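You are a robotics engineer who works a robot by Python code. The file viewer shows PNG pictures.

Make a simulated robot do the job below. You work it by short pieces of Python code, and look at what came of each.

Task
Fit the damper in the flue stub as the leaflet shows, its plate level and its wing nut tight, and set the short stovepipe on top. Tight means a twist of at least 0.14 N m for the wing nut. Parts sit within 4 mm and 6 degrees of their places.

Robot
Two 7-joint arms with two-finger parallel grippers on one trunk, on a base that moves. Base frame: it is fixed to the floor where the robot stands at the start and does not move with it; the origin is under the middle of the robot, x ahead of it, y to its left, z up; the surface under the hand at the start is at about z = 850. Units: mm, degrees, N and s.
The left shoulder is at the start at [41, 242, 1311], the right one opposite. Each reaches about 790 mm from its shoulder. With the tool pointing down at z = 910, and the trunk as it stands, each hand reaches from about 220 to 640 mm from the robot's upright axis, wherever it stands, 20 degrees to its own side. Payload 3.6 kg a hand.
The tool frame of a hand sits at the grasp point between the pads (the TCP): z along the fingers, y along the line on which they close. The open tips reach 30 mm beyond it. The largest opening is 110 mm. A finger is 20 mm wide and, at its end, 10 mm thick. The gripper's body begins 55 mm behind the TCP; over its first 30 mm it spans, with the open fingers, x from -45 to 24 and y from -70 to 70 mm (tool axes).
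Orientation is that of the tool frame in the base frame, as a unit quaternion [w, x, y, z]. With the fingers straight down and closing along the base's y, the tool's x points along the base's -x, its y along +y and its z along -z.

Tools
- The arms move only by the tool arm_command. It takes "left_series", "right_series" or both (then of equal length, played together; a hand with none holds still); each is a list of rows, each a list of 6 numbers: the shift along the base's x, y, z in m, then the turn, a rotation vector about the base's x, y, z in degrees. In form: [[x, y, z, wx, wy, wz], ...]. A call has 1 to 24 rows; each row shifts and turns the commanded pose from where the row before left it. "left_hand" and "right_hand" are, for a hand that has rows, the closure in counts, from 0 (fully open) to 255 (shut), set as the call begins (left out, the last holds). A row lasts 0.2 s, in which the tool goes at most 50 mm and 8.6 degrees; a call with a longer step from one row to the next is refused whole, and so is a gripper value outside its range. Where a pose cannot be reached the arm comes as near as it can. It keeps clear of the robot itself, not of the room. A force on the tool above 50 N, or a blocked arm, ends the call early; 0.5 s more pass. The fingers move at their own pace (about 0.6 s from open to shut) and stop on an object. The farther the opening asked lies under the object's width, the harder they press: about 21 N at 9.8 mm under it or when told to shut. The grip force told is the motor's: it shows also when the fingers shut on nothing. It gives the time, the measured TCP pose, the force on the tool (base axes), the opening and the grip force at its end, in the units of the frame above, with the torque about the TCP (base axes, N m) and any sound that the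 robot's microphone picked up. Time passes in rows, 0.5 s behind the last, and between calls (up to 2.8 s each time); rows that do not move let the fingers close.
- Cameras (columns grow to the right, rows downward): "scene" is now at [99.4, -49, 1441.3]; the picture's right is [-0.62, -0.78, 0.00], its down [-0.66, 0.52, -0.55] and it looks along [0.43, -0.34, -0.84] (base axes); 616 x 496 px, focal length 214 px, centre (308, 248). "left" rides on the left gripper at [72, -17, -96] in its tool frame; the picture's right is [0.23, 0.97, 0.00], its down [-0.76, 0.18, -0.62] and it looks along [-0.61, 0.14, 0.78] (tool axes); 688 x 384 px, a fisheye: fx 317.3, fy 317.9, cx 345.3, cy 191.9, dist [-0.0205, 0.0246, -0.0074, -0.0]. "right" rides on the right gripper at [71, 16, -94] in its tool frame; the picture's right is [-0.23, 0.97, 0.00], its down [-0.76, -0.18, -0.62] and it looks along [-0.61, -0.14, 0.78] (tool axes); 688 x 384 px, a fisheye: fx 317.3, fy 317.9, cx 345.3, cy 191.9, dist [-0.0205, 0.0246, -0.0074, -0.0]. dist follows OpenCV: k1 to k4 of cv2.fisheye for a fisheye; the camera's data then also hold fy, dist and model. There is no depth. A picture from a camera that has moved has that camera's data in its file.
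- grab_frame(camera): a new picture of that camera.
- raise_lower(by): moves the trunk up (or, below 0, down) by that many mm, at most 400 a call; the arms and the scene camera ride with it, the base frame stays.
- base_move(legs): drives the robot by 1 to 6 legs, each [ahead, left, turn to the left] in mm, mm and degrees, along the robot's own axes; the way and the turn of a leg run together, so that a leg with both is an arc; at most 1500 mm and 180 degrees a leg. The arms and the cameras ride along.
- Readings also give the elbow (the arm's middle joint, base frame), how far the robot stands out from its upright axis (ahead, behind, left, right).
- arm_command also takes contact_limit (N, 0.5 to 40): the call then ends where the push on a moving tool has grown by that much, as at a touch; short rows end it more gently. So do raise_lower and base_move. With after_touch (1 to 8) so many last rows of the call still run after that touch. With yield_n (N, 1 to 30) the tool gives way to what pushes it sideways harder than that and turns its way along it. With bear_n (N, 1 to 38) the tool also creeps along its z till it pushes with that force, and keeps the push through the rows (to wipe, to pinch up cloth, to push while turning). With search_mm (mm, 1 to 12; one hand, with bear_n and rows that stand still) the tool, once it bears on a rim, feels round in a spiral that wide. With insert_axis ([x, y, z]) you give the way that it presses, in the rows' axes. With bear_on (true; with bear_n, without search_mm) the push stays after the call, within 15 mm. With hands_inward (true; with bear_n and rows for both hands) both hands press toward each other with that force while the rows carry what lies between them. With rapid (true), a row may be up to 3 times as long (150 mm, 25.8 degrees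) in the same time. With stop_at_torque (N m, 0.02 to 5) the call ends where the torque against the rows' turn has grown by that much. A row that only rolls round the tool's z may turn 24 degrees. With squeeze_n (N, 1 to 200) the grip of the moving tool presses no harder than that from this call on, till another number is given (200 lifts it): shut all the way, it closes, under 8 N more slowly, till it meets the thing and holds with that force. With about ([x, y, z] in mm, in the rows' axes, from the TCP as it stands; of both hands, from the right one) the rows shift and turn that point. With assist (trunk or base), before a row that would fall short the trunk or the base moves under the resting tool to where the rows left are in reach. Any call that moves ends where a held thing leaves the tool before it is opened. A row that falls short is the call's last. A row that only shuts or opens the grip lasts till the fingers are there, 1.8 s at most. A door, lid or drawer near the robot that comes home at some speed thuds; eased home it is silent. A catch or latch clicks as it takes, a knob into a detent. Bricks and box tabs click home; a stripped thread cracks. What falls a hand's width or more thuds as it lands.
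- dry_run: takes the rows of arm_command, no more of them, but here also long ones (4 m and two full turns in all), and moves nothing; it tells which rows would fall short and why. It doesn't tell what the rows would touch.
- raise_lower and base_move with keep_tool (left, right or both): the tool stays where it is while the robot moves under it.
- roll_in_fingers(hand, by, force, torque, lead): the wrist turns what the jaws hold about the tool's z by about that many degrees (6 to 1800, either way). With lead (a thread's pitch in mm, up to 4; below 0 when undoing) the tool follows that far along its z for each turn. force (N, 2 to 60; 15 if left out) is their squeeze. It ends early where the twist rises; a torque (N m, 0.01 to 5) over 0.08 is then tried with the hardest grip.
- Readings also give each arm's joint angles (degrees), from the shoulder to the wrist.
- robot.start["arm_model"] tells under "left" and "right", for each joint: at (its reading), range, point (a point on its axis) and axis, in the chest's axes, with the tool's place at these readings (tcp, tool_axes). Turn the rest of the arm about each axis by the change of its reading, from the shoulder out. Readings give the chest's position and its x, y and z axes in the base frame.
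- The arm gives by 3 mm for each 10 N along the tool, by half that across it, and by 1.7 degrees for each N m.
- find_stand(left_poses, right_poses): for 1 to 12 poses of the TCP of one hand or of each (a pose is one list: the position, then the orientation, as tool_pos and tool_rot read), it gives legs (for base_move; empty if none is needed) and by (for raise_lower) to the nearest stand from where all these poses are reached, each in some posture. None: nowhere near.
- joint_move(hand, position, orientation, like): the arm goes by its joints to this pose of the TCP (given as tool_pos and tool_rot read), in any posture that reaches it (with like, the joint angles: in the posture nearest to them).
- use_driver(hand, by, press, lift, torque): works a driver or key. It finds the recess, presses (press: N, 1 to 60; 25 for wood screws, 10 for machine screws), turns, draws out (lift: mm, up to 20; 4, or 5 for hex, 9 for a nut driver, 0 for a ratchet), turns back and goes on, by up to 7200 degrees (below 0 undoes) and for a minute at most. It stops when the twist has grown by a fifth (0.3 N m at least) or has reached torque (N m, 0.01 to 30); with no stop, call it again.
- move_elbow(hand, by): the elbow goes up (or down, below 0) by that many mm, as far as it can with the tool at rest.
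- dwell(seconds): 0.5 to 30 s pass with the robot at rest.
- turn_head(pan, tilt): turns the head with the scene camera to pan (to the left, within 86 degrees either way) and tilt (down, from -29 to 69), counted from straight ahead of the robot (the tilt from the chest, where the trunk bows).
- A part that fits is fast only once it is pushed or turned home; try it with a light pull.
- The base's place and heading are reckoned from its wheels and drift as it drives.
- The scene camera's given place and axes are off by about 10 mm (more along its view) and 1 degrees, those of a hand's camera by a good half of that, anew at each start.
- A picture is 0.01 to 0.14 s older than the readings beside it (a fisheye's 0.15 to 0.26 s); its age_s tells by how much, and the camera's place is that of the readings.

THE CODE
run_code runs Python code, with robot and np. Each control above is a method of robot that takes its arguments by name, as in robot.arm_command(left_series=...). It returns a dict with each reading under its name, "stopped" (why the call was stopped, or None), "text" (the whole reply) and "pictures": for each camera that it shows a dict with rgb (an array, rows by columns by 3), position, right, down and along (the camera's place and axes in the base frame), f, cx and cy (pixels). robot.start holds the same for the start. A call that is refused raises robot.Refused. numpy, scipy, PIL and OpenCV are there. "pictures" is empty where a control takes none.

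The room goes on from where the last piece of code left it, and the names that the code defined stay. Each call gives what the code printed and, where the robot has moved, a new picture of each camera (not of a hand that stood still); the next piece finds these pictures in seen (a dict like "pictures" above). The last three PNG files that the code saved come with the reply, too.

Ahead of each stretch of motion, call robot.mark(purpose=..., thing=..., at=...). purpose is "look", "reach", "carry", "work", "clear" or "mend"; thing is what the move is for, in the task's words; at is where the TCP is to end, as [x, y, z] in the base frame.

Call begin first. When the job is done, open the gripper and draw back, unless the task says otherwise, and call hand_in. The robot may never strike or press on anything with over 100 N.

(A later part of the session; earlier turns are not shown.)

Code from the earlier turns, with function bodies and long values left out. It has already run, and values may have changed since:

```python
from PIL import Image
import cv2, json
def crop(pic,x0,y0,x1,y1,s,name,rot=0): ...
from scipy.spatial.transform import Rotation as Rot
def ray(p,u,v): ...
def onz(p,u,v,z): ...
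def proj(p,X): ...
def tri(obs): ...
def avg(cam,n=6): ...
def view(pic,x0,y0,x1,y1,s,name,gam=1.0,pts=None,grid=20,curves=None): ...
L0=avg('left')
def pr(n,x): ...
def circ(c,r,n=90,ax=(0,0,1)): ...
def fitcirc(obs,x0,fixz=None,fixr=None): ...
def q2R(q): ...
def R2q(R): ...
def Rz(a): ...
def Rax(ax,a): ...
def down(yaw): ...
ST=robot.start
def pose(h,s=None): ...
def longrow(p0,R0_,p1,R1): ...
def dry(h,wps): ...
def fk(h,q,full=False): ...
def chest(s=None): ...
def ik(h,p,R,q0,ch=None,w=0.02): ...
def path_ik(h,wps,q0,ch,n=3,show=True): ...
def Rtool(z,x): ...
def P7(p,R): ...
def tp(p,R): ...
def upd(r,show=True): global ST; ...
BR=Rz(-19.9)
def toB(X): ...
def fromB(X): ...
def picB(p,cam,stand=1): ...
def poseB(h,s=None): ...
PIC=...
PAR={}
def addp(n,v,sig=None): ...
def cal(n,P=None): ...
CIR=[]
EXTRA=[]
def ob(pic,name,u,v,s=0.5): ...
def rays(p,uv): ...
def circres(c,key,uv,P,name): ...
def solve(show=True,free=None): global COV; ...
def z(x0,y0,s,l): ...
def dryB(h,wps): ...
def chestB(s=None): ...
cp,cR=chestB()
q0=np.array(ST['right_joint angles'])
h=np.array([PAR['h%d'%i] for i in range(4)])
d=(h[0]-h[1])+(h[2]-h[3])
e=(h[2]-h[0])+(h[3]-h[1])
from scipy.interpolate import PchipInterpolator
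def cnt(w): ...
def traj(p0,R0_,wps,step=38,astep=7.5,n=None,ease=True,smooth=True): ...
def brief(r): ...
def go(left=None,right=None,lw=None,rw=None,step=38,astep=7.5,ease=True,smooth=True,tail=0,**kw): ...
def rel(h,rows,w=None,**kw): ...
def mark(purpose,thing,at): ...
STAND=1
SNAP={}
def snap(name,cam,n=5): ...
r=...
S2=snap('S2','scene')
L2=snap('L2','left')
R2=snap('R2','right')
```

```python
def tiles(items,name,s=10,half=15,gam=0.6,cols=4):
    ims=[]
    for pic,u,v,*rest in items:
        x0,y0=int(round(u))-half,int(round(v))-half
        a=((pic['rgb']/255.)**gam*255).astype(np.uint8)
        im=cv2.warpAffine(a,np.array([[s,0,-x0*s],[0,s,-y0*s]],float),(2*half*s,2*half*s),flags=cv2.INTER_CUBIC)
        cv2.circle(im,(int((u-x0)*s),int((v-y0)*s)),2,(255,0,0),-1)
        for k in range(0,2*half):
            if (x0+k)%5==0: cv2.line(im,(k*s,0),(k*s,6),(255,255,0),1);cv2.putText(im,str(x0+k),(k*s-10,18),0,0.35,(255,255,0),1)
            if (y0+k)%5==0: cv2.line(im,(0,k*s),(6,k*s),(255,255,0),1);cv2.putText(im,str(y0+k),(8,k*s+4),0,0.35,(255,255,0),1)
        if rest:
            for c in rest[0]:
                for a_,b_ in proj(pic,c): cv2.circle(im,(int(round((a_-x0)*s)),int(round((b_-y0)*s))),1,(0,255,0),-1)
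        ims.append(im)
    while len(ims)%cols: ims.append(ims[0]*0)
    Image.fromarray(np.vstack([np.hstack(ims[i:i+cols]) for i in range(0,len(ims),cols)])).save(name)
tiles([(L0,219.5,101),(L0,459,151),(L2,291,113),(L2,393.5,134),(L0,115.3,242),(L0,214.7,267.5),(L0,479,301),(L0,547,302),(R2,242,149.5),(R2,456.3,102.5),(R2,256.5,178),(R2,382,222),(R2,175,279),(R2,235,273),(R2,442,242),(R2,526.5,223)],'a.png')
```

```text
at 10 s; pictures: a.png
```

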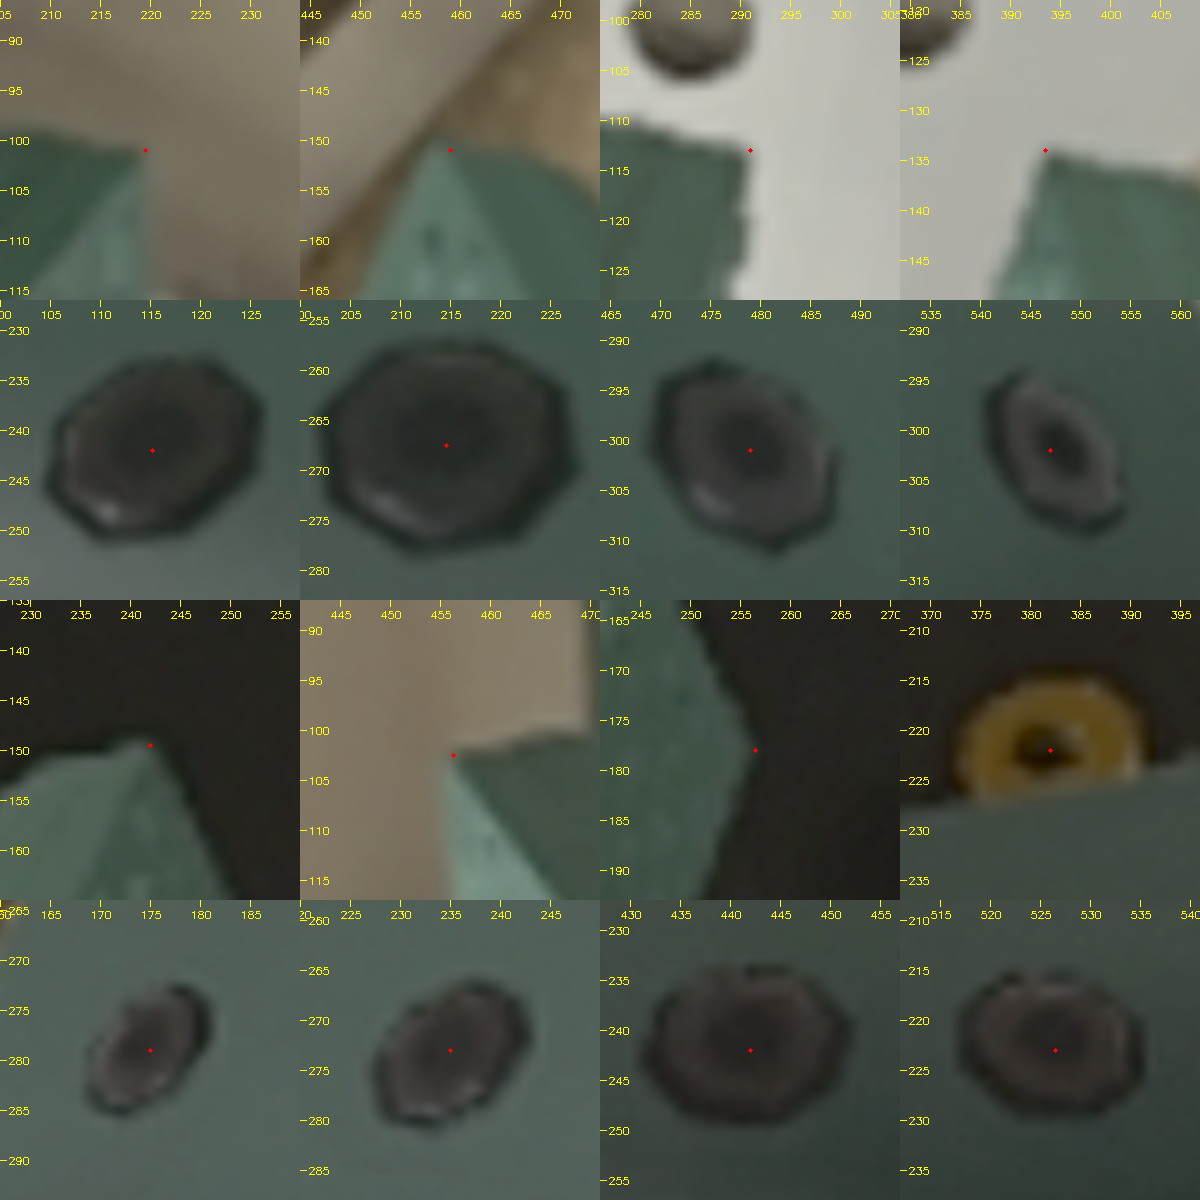

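```python
def tf(pic,h,f,lab='tool'):
    p,R=SNAP[pic][h];g=lambda P:p+R@np.array(f(P));g.lab=lab;return g
addp('tipc',[10,0,30],[1.5,0.7,1.0]);addp('scr',[22,25,50,-62],[5,10,10,10])
for pic,h,w,sg,uv in [('L2','left',109.8,-1,(219.8,101.2)),('L2','left',109.8,1,(458,150.2)),('L2','left',44.5,-1,(291,113)),('L2','left',44.5,1,(393.6,134.1)),('R2','right',110.1,-1,(242.6,148.6)),('R2','right',110.1,1,(455.2,102.6))]:
    ob(pic,tf(pic,h,lambda P,w=w,sg=sg:[P['tipc'][0],sg*(w/2+P['tipc'][1]),P['tipc'][2]],'tip'),*uv,0.6)
for pic,h,uvs in[('L2','left',[(115.5,241.2),(214.9,267),(479.1,301),(547.8,301.8)]),('R2','right',[(174.8,278.6),(235,273.2),(441.7,241),(526.2,222)])]:
    for (sg,k),uv in zip([(-1,2),(-1,1),(1,1),(1,2)],uvs):
        ob(pic,tf(pic,h,lambda P,sg=sg,k=k:[P['scr'][0],sg*P['scr'][k],P['scr'][3]],'scr'),*uv,1.0)
for i,a in enumerate(z(130,0,4.5,[(698,451),(743,195),(1124,539),(1201,296)])): ob('L2','h%d'%i,*a)
ob('L2','FL',143.5,104,1);ob('R2','NR',452.5,132.5,1)
addp('gRo',[390,-55,969]);ob('R2','gRo',382.3,222.6,.7);ob('R1','gRo',623,49.2,.5)
EXTRA.append(lambda P,C:[(P['gRo'][2]-P['gRi'][2])/.3,(P['gRo'][0]-P['gRi'][0])/.3,(P['gRo'][1]-P['gRi'][1]+5)/3])
CIR.append(('R2','pipe',z(150,0,4,[(58,460),(80,330),(160,220),(280,155),(400,138),(530,160),(650,220),(740,305),(797,420),(810,520),(790,640),(700,755),(560,820),(470,835),(130,690),(80,590)]),1))
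addp('rtip',[330,-114,873]);addp('rend',[331,-373,870]);addp('rcol',[330,-290,872])
ob('S1','rtip',348.7,299.6,.7);ob('S0','rtip',360.7,275.7,.7);ob('R2','rtip',409.3,133.3,1)
ob('S1','rend',443,299.1,.7);ob('S0','rend',434,252,.7);ob('R1','rend',392,8.5,.7)
ob('S1','rcol',413.5,299.4,.7);ob('R2','rcol',386.3,7.5,1)
EXTRA.append(lambda P,C:[(P['rtip'][2]-P['rend'][2])/1,(P['rcol'][2]-P['rend'][2])/1])
solve()
```

```text
cost 48.4 349
scene [ 3.67 -6.16  8.08  0.42  0.61  0.14] +- [1.79 2.4  1.41 0.22 0.16 0.1 ]
left [3.01 3.1  2.33 0.6  0.07 0.08] +- [0.27 0.93 1.06 0.14 0.09 0.09]
right [ -1.8    2.73 -14.    -0.35  -0.18   0.74] +- [0.32 0.95 1.12 0.14 0.09 0.07]
stand0 [ 0.05  1.8  -0.4 ] +- [0.36 0.75 0.09]
h0 [457.33 245.72 853.9 ] +- [0.67 0.44 1.44]
h1 [416.75 229.45 853.88] +- [0.6  0.42 1.45]
h2 [430.53 312.31 853.92] +- [0.64 0.51 1.45]
h3 [389.85 295.97 853.92] +- [0.56 0.47 1.45]
FL [514.15 145.37 864.26] +- [1.27 0.85 2.08]
FR [ 513.26 -100.51  864.27] +- [1.06 0.77 2.09]
NL [267.32 145.86 864.26] +- [1.43 1.46 2.09]
NR [265.33 -99.52 864.25] +- [1.08 1.21 2.08]
gLi [390.74  97.06 971.87] +- [0.74 1.1  2.11]
gRi [390.01 -52.83 971.88] +- [0.71 0.56 2.11]
lBL [559.02 246.14 855.15] +- [1.61 1.11 2.66]
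lBR [ 559.39 -171.41  852.26] +- [2.19 1.06 4.73]
stub [ 389.42   22.13 1023.69   77.06] +- [0.55 0.36 1.36 0.24]
pipe [ 463.99 -248.99 1047.73   76.9 ] +- [0.45 0.39 1.44 0.26]
tipc [10.65  0.56 30.45] +- [0.6  0.3  0.97]
scr [ 23.89  25.3   46.08 -62.58] +- [0.9  0.37 0.66 1.23]
gRo [389.93 -57.12 971.86] +- [0.72 1.8  2.11]
rtip [ 329.72 -117.4   871.95] +- [1.1  1.19 2.2 ]
rend [ 328.51 -377.12  871.85] +- [1.04 0.95 2.18]
rcol [ 328.44 -293.61  872.11] +- [1.06 1.22 2.32]
[('S1', 'lBL', [np.float64(-1.1), np.float64(-0.2)])]
[('S0', 'stub', 0.49), ('R0', 'stub', 0.56), ('L0', 'stub', 1.42), ('S0', 'pipe', 0.31), ('R0', 'pipe', 0.69), ('S1', 'stub', 0.54), ('S1', 'pipe', 0.44), ('L1', 'stub', 0.54), ('R1', 'pipe', 0.54), ('R1', 'stub', 0.49), ('R2', 'pipe', 0.91)]
at 10 s; pictures: none, as the robot has not moved
```

```python
h=np.array([PAR['h%d'%i] for i in range(4)]);d=(h[0]-h[1])+(h[2]-h[3]);e=(h[2]-h[0])+(h[3]-h[1])
pc=h.mean(0);pyaw=np.degrees(np.arctan2(d[1],d[0]));print(pc,pyaw,np.degrees(np.arctan2(e[1],e[0]))-90)
c2,c1=cal('L2'),cal('L1')
print(tri([(c2,342.5,15),(c1,543.5,86)]),tri([(c2,371,21.5),(c1,554.5,87.5)]),tri([(c2,313,150),(c1,535,150.7)]))
print([onz(c2,*a,871) for a in[(342.5,15),(371,21.5),(313,150),(335,154.3)]])
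mark('reach','short stovepipe (to clear the rod\'s way) and damper plate',[387,-249,1028])
r=go(left=[([pc[0],pc[1],930],down(pyaw)),([pc[0],pc[1],887],down(pyaw))],right=[([387.3,-249,1085],down(90)),([387.3,-249,1028],down(90))],rw=34,step=24)
```

```text
[423.61 270.86 853.9 ] 21.871949033023807 21.97298819221129
(array([380.88, 244.33, 866.12]), [array([ 0.7, -1. ]), array([-0.2,  0.5])]) (array([374.76, 260.65, 869.08]), [array([-0.2,  0.2]), array([ 0. , -0.1])]) (array([472.72, 281.82, 869.23]), [array([ 0.1, -0.4]), array([0. , 0.2])])
[array([381.22, 244.06, 871.  ]), array([374.5, 260.4, 871. ]), array([472.1, 281.5, 871. ]), array([465.98, 296.7 , 871.  ])]
t 11.8 stopped: None
left p [423.4 272.1 885.5] x [-0.927, -0.376, 0.0] z [0.001, -0.002, -1.0] F [-0.5  0.3 -0.1] M [ 0.03  0.02 -0.01] w 44.5 g 0.1 q [  73.   47. -105.   94.   92.  -72.   96.]
right p [ 387.5 -248.8 1028.3] x [0.004, -1.0, 0.0] z [0.0, 0.0, -1.0] F [ 0.5  0.1 -0.3] M [ 0.01  0.   -0.02] w 33.9 g 0.0 q [ 82.  57. -95. 118. 107. -96.   1.]
  > left joints allow a turn about the tool's z of: [260.0, -70.0]
  > right joints allow a turn about the tool's z of: [170.0, -180.0]
at 12 s; pictures: scene, right, left
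```

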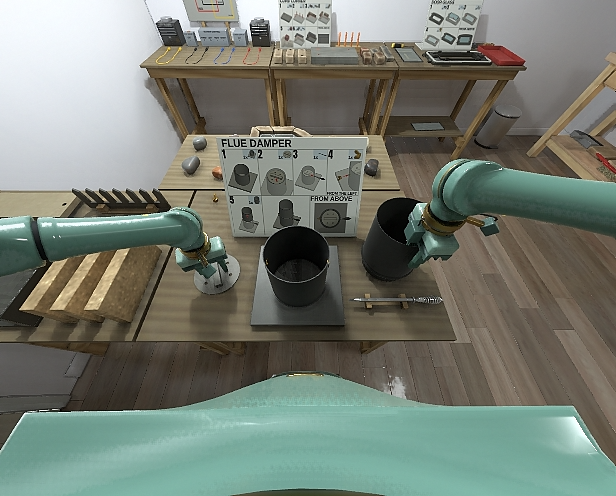

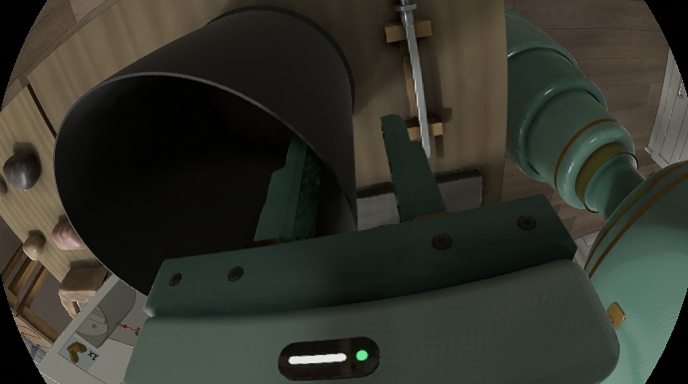

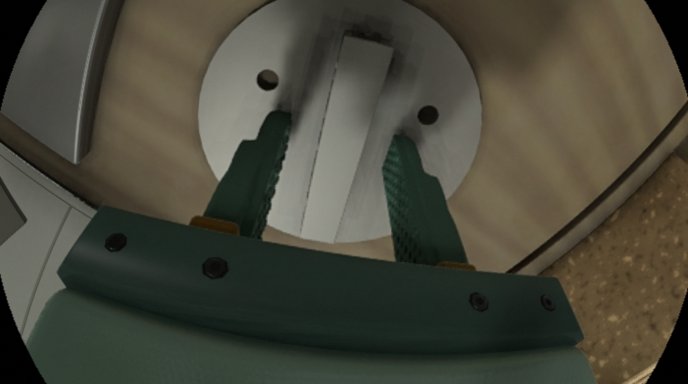

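```python
L3=snap('L3','left');R3=snap('R3','right')
view(L3,180,0,500,250,4,'a.png',0.7,pts=[PAR['h%d'%i] for i in range(4)])
view(R3,330,0,530,220,5,'b.png',0.6,pts=[PAR['NR'],PAR['rtip'],PAR['rcol']],curves=[circ(PAR['pipe'][:3],PAR['pipe'][3])])
r=upd(robot.arm_command(left_series=[[0.]*6],right_series=[[0.]*6],left_hand=255,right_hand=255),False);brief(r)
```

```text
t 12.5 stopped: None
left p [423.3 272.1 885.1] x [-0.927, -0.374, 0.002] z [-0.002, -0.001, -1.0] F [-2.3  0.2  0.3] M [-0.04 -0.05 -0.04] w 18.0 g 21.1 q [  72.   47. -105.   94.   92.  -72.   96.]
right p [ 388.9 -249.6 1028.5] x [0.002, -1.0, -0.001] z [-0.002, 0.001, -1.0] F [ 1.7 -0.7  0.6] M [0.   0.   0.01] w 2.8 g 21.2 q [ 82.  57. -95. 118. 107. -96.   1.]
  > left joints allow a turn about the tool's z of: [260.0, -70.0]
  > right joints allow a turn about the tool's z of: [170.0, -180.0]
at 13 s; pictures: scene, right, left, a.png, b.png
```

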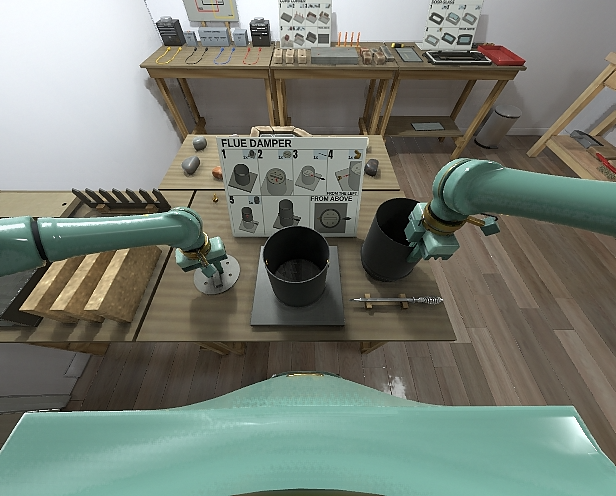

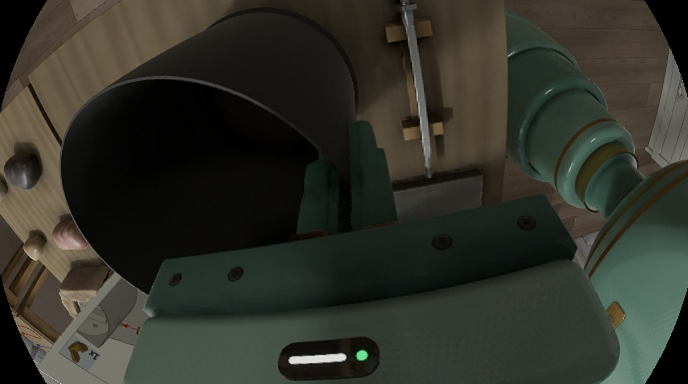

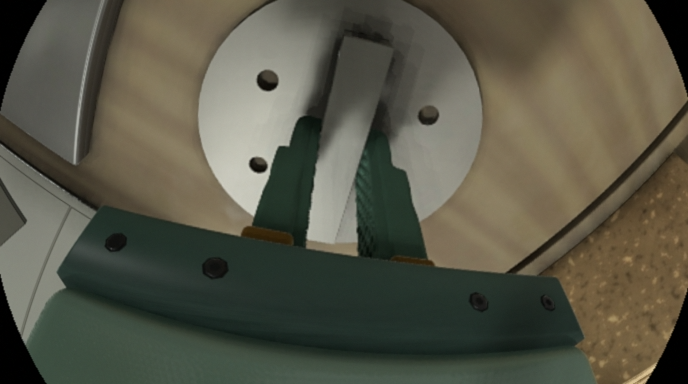

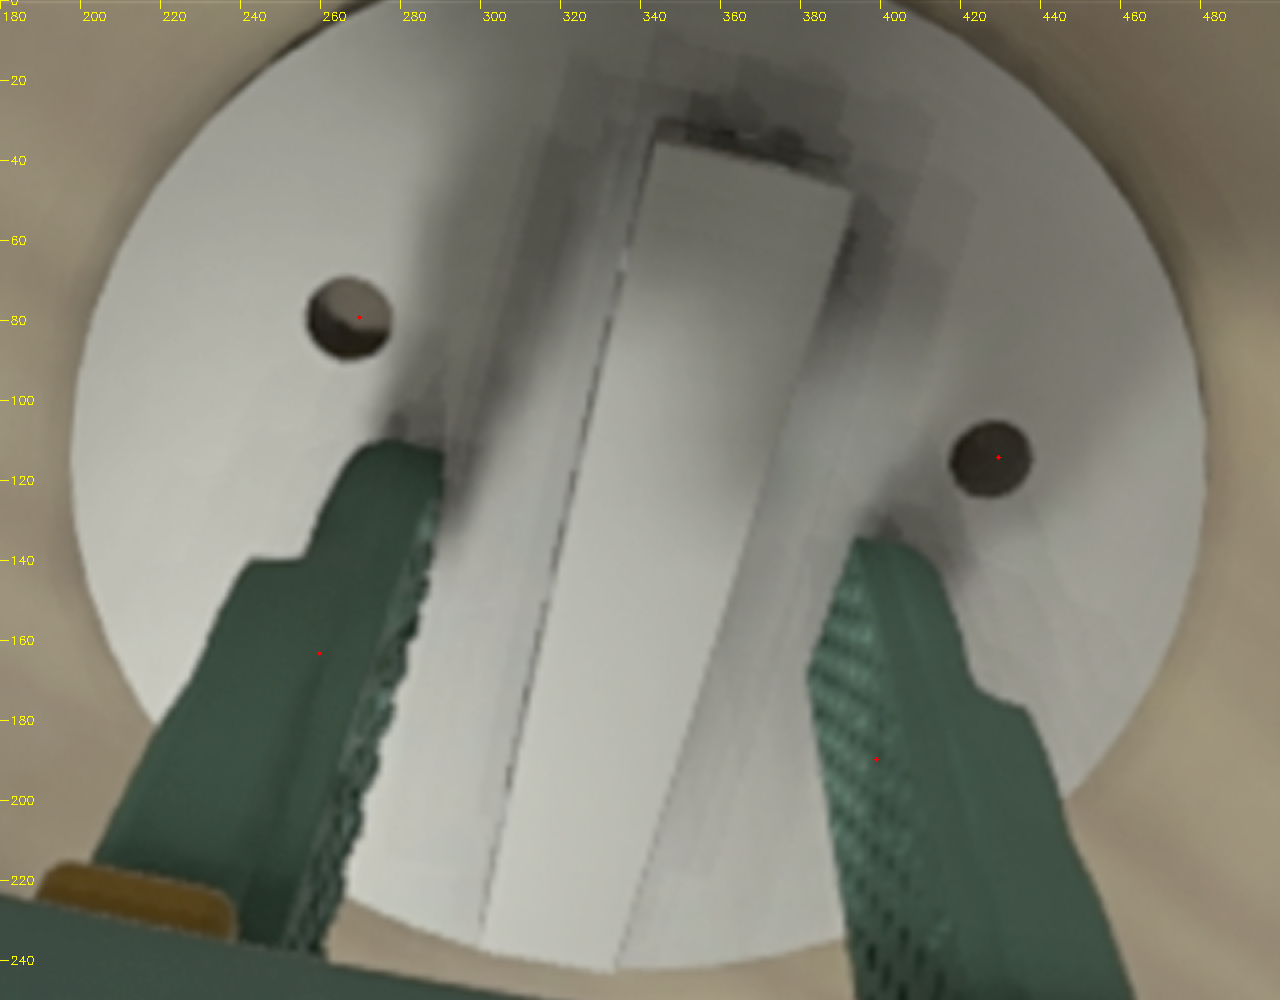

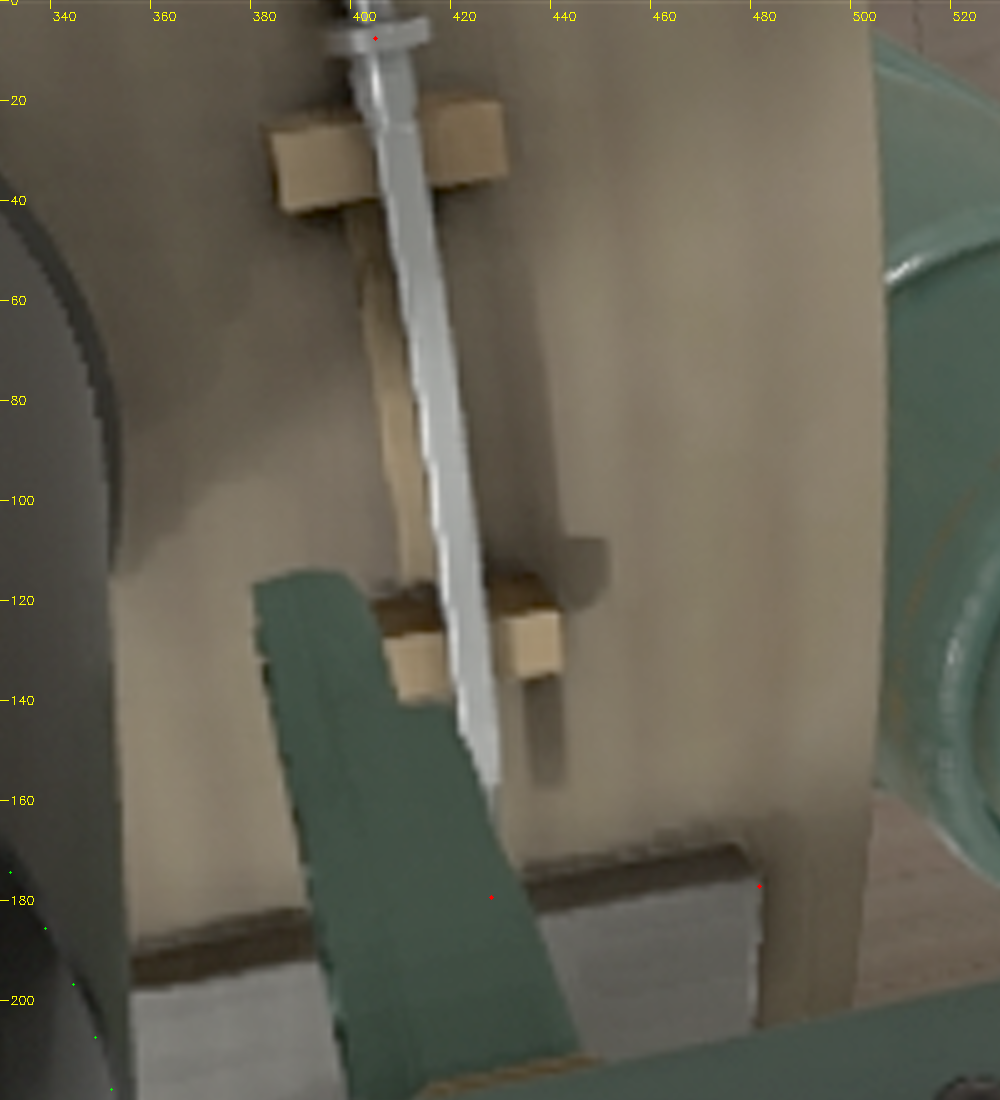

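```python
L4=snap('L4','left');R4=snap('R4','right')
CMD={'left':poseB('left'),'right':poseB('right')}
mark('carry','damper plate over the stub; stovepipe out of the rod\'s way',[389.4,22,1075])
pr_=poseB('right')[0]
r=go(left=[([423,272,935],down(18)),([415,240,1050],down(-15)),([400,150,1085],down(-55)),([389.5,22,1078],down(-90))],
     right=[(pr_+[2,0,10],down(90)),(pr_+[45,-12,13],down(90)),(pr_+[88,-23,9],down(90)),(pr_+[90,-23,0],down(90))],step=34,astep=7.5)
```

```text
t 17.0 stopped: None
left p [ 390.7   21.3 1079.4] x [0.003, 1.0, 0.0] z [0.003, 0.0, -1.0] F [-0.3  0.3 -6.8] M [0.05 0.01 0.03] w 18.0 g 21.3 q [  89.   17.  -93.  104.  118. -105.   30.]
right p [ 476.5 -272.5 1028.9] x [0.006, -1.0, 0.003] z [0.005, -0.003, -1.0] F [ 0.5 -0.9 -2.5] M [-0.02  0.33  0.03] w 2.8 g 21.4 q [ 82.  50. -91.  96. 111. -97. -14.]
  > left joints allow a turn about the tool's z of: [230.0, -190.0]
  > right joints allow a turn about the tool's z of: [190.0, -160.0]
at 17 s; pictures: scene, right, left
```

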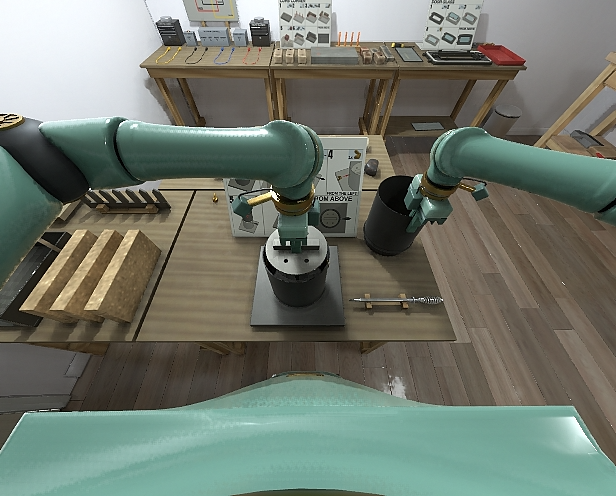

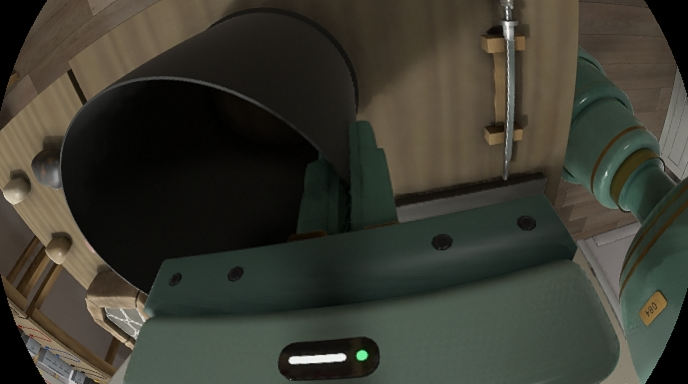

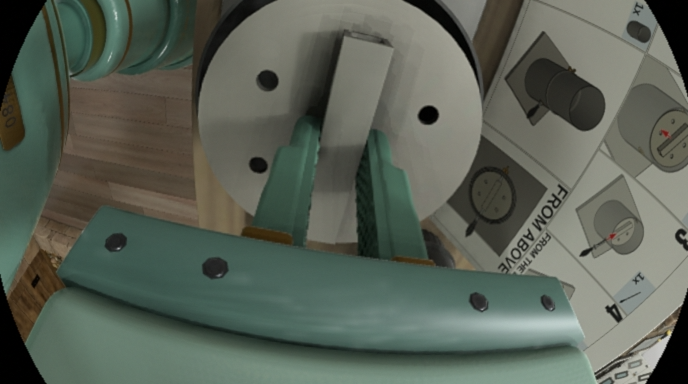

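```python
L5=snap('L5','left');R5=snap('R5','right');S5=snap('S5','scene')
view(L5,170,0,510,250,4,'a.png',0.7,curves=[circ(PAR['stub'][:3],PAR['stub'][3])])
view(R5,440,0,580,210,5,'b.png',0.6,pts=[PAR['NR'],PAR['rtip'],PAR['rcol']])
view(S5,240,170,360,330,7,'c.png',0.7,curves=[circ(PAR['stub'][:3],PAR['stub'][3])])
```

```text
at 17 s; pictures: a.png, b.png, c.png
```

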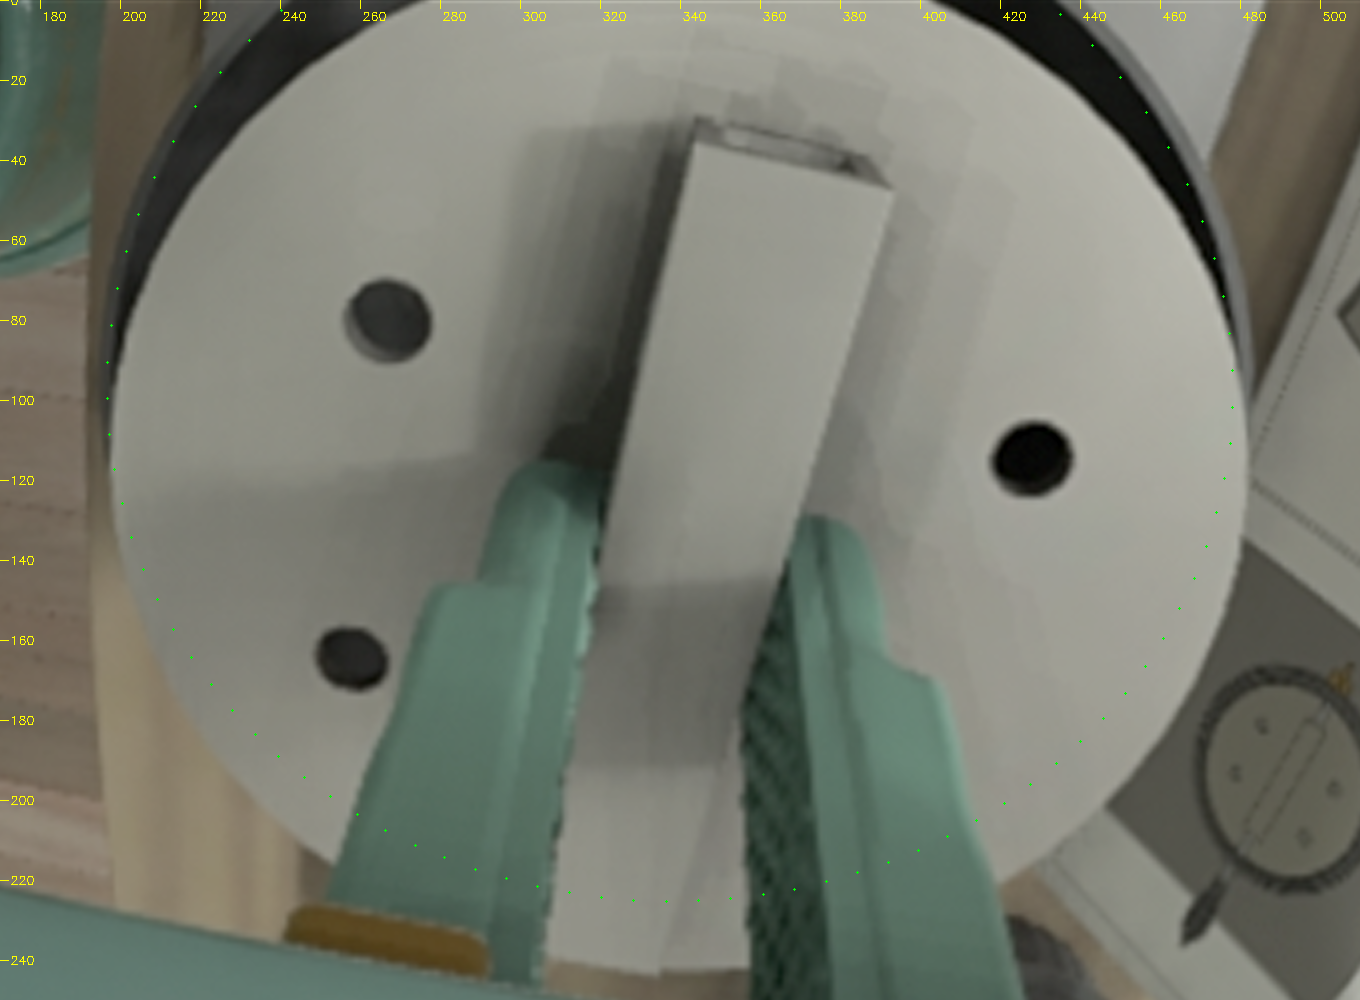

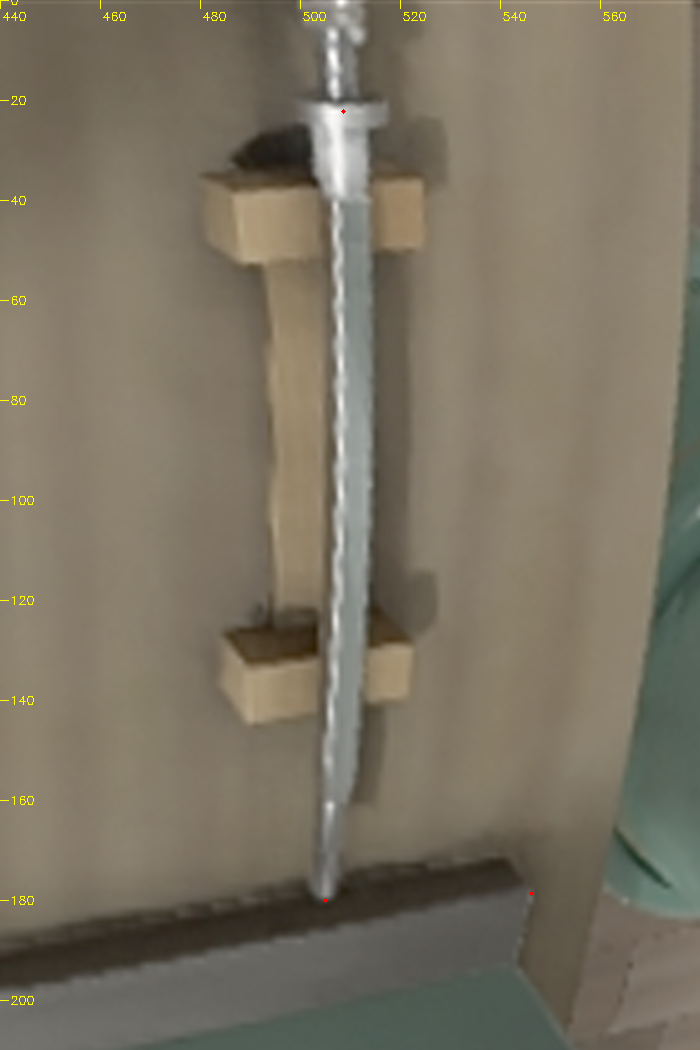

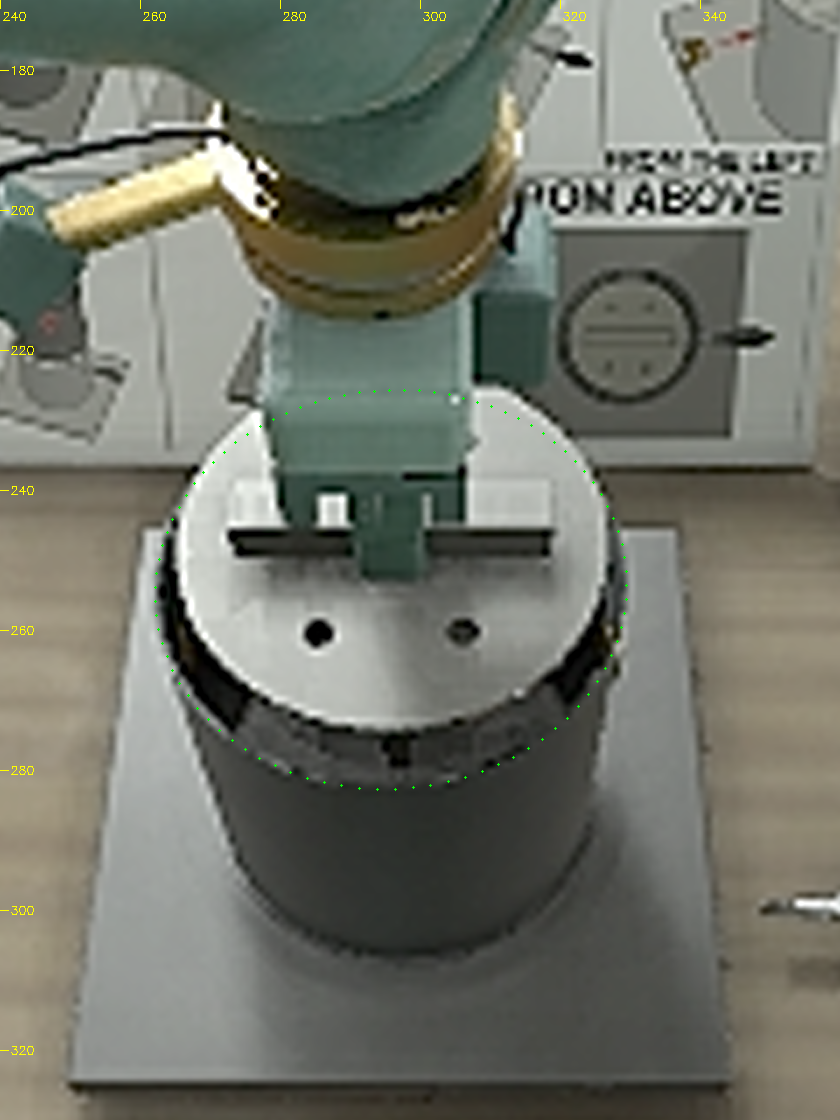

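```python
from scipy.ndimage import map_coordinates, gaussian_filter
def cal(n,P=None):
    P=P or PAR;p=PIC[n] if isinstance(n,str) else n;d=P[p['cam']]
    M=np.c_[p['right'],p['down'],p['along']];pos=p['position']+M@d[:3];M=M@Rot.from_rotvec(np.radians(d[3:])).as_matrix()
    if isinstance(n,str) and 'n'+n in P:
        s=P['n'+n];Q=Rot.from_rotvec(np.radians(s[3:])).as_matrix();c=SNAP[n][p['cam']][0] if n in SNAP and p['cam']!='scene' else pos
        pos=c+Q@(pos-c)+s[:3];M=Q@M
    k='stand%d'%p['stand']
    if k in P:
        s=P[k];pos=Rz(s[2])@pos+[s[0],s[1],0];M=Rz(s[2])@M
    q=dict(p);q['position']=pos;q['right'],q['down'],q['along']=M.T;return q
def tpose(n,h,P=None):
    P=P or PAR;p,R=SNAP[n][h]
    if 'n'+n in P and PIC[n]['cam']==h:
        s=P['n'+n];p=p+s[:3];R=Rot.from_rotvec(np.radians(s[3:])).as_matrix()@R
    k='stand%d'%PIC[n]['stand']
    if k in P:
        s=P[k];p=Rz(s[2])@p+[s[0],s[1],0];R=Rz(s[2])@R
    return p,R
def tf(pic,h,f,lab='tool'):
    def g(P):
        p,R=tpose(pic,h,P);return p+R@np.array(f(P))
    g.lab=lab;return g
def noise(n): addp('n'+n,[0]*6,[.6,.6,.6,.1,.1,.1])
def edges(n,curve,sign,rng=4,mask=None,thr=2,gam=0.6,sig=0.7):
    """edge along the outward normal of a closed curve; sign=+1: brighter outside"""
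    c=cal(n);uv=proj(c,curve);g=gaussian_filter(((c['rgb']/255.)**gam*255).mean(2),sig);out=[]
    cen=uv.mean(0);s=np.arange(-rng,rng+.01,.1)
    for i in range(len(uv)):
        if mask is not None and not mask(i,*uv[i]): continue
        t=uv[(i+1)%len(uv)]-uv[i-1];t/=np.linalg.norm(t);nn=np.array([t[1],-t[0]])
        if nn@(uv[i]-cen)<0: nn=-nn
        q=uv[i]+s[:,None]*nn
        if q.min()<2 or q[:,0].max()>g.shape[1]-3 or q[:,1].max()>g.shape[0]-3: continue
        pf=np.mean([map_coordinates(g,[(q+k*t)[:,1],(q+k*t)[:,0]],order=3,prefilter=False) for k in(-1,0,1)],0)
        d=np.gradient(pf,s)*sign;j=d.argmax()
        if d[j]>thr and 2<j<len(s)-3: out.append(tuple(q[j]))
    return out
def showuv(n,sets,x0,y0,x1,y1,s,name,gam=.6):
    view(cal(n),x0,y0,x1,y1,s,name,gam);im=np.array(Image.open(name))
    for k,uv in enumerate(sets):
        for u,v in uv: cv2.circle(im,(int(round((u-x0)*s)),int(round((v-y0)*s))),2,[(255,0,0),(0,255,0),(0,128,255)][k%3],-1)
    Image.fromarray(im).save(name)
def blob(n,u,v,r,dark=True):
    c=cal(n);g=((c['rgb']/255.)**.6*255).mean(2);pts=[]
    for a in np.linspace(0,2*np.pi,24,endpoint=False):
        s=np.arange(r*.55,r*1.5,.1);pf=map_coordinates(g,[v+s*np.sin(a),u+s*np.cos(a)],order=1);pf=gaussian_filter(pf,5);d=np.gradient(pf)
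        j=d.argmax();pts.append((u+s[j]*np.cos(a),v+s[j]*np.sin(a)))
    (x,y),ax,_=cv2.fitEllipse(np.float32(pts));return x,y
st=PAR['stub']
e5=edges('L5',circ(st[:3],77.5,120),1,4,lambda i,u,v:v<50)
e1=edges('L1',circ(st[:3],76,120),1,3,lambda i,u,v:not(438<u<480 and v>140) and v>60)
showuv('L5',[e5],170,0,510,130,4,'a.png');showuv('L1',[e1],280,0,530,190,5,'b.png')
for n,l in(('L3',[(267.2,79.5,10),(427.6,114.6,10)]),('L5',[(267,80,10),(428,114.6,10),(258,164.5,8)]),('L2',[(285.1,100.2,6),(295.1,43.3,6.5),(379.8,119.8,6),(396.9,65.8,6.5)])):
    print(n,[np.round(blob(n,*a),2) for a in l])
tiles([(cal('L1'),479.8,85),(cal('L1'),307.3,38),(cal('R0'),565.7,21.8),(cal('R1'),623,49.2),(L5,343.6,35.3),(L5,393,47),(L5,335,243.3),(L3,300,237)],'c.png',gam=.45)
```

```text
L3 [array([267.27,  79.53]), array([427.66, 114.89])]
L5 [array([266.98,  80.31]), array([428.06, 114.99]), array([257.89, 164.66])]
L2 [array([285.02, 100.37]), array([295.07,  43.06]), array([379.75, 119.89]), array([396.89,  65.92])]
at 17 s; pictures: a.png, b.png, c.png
```

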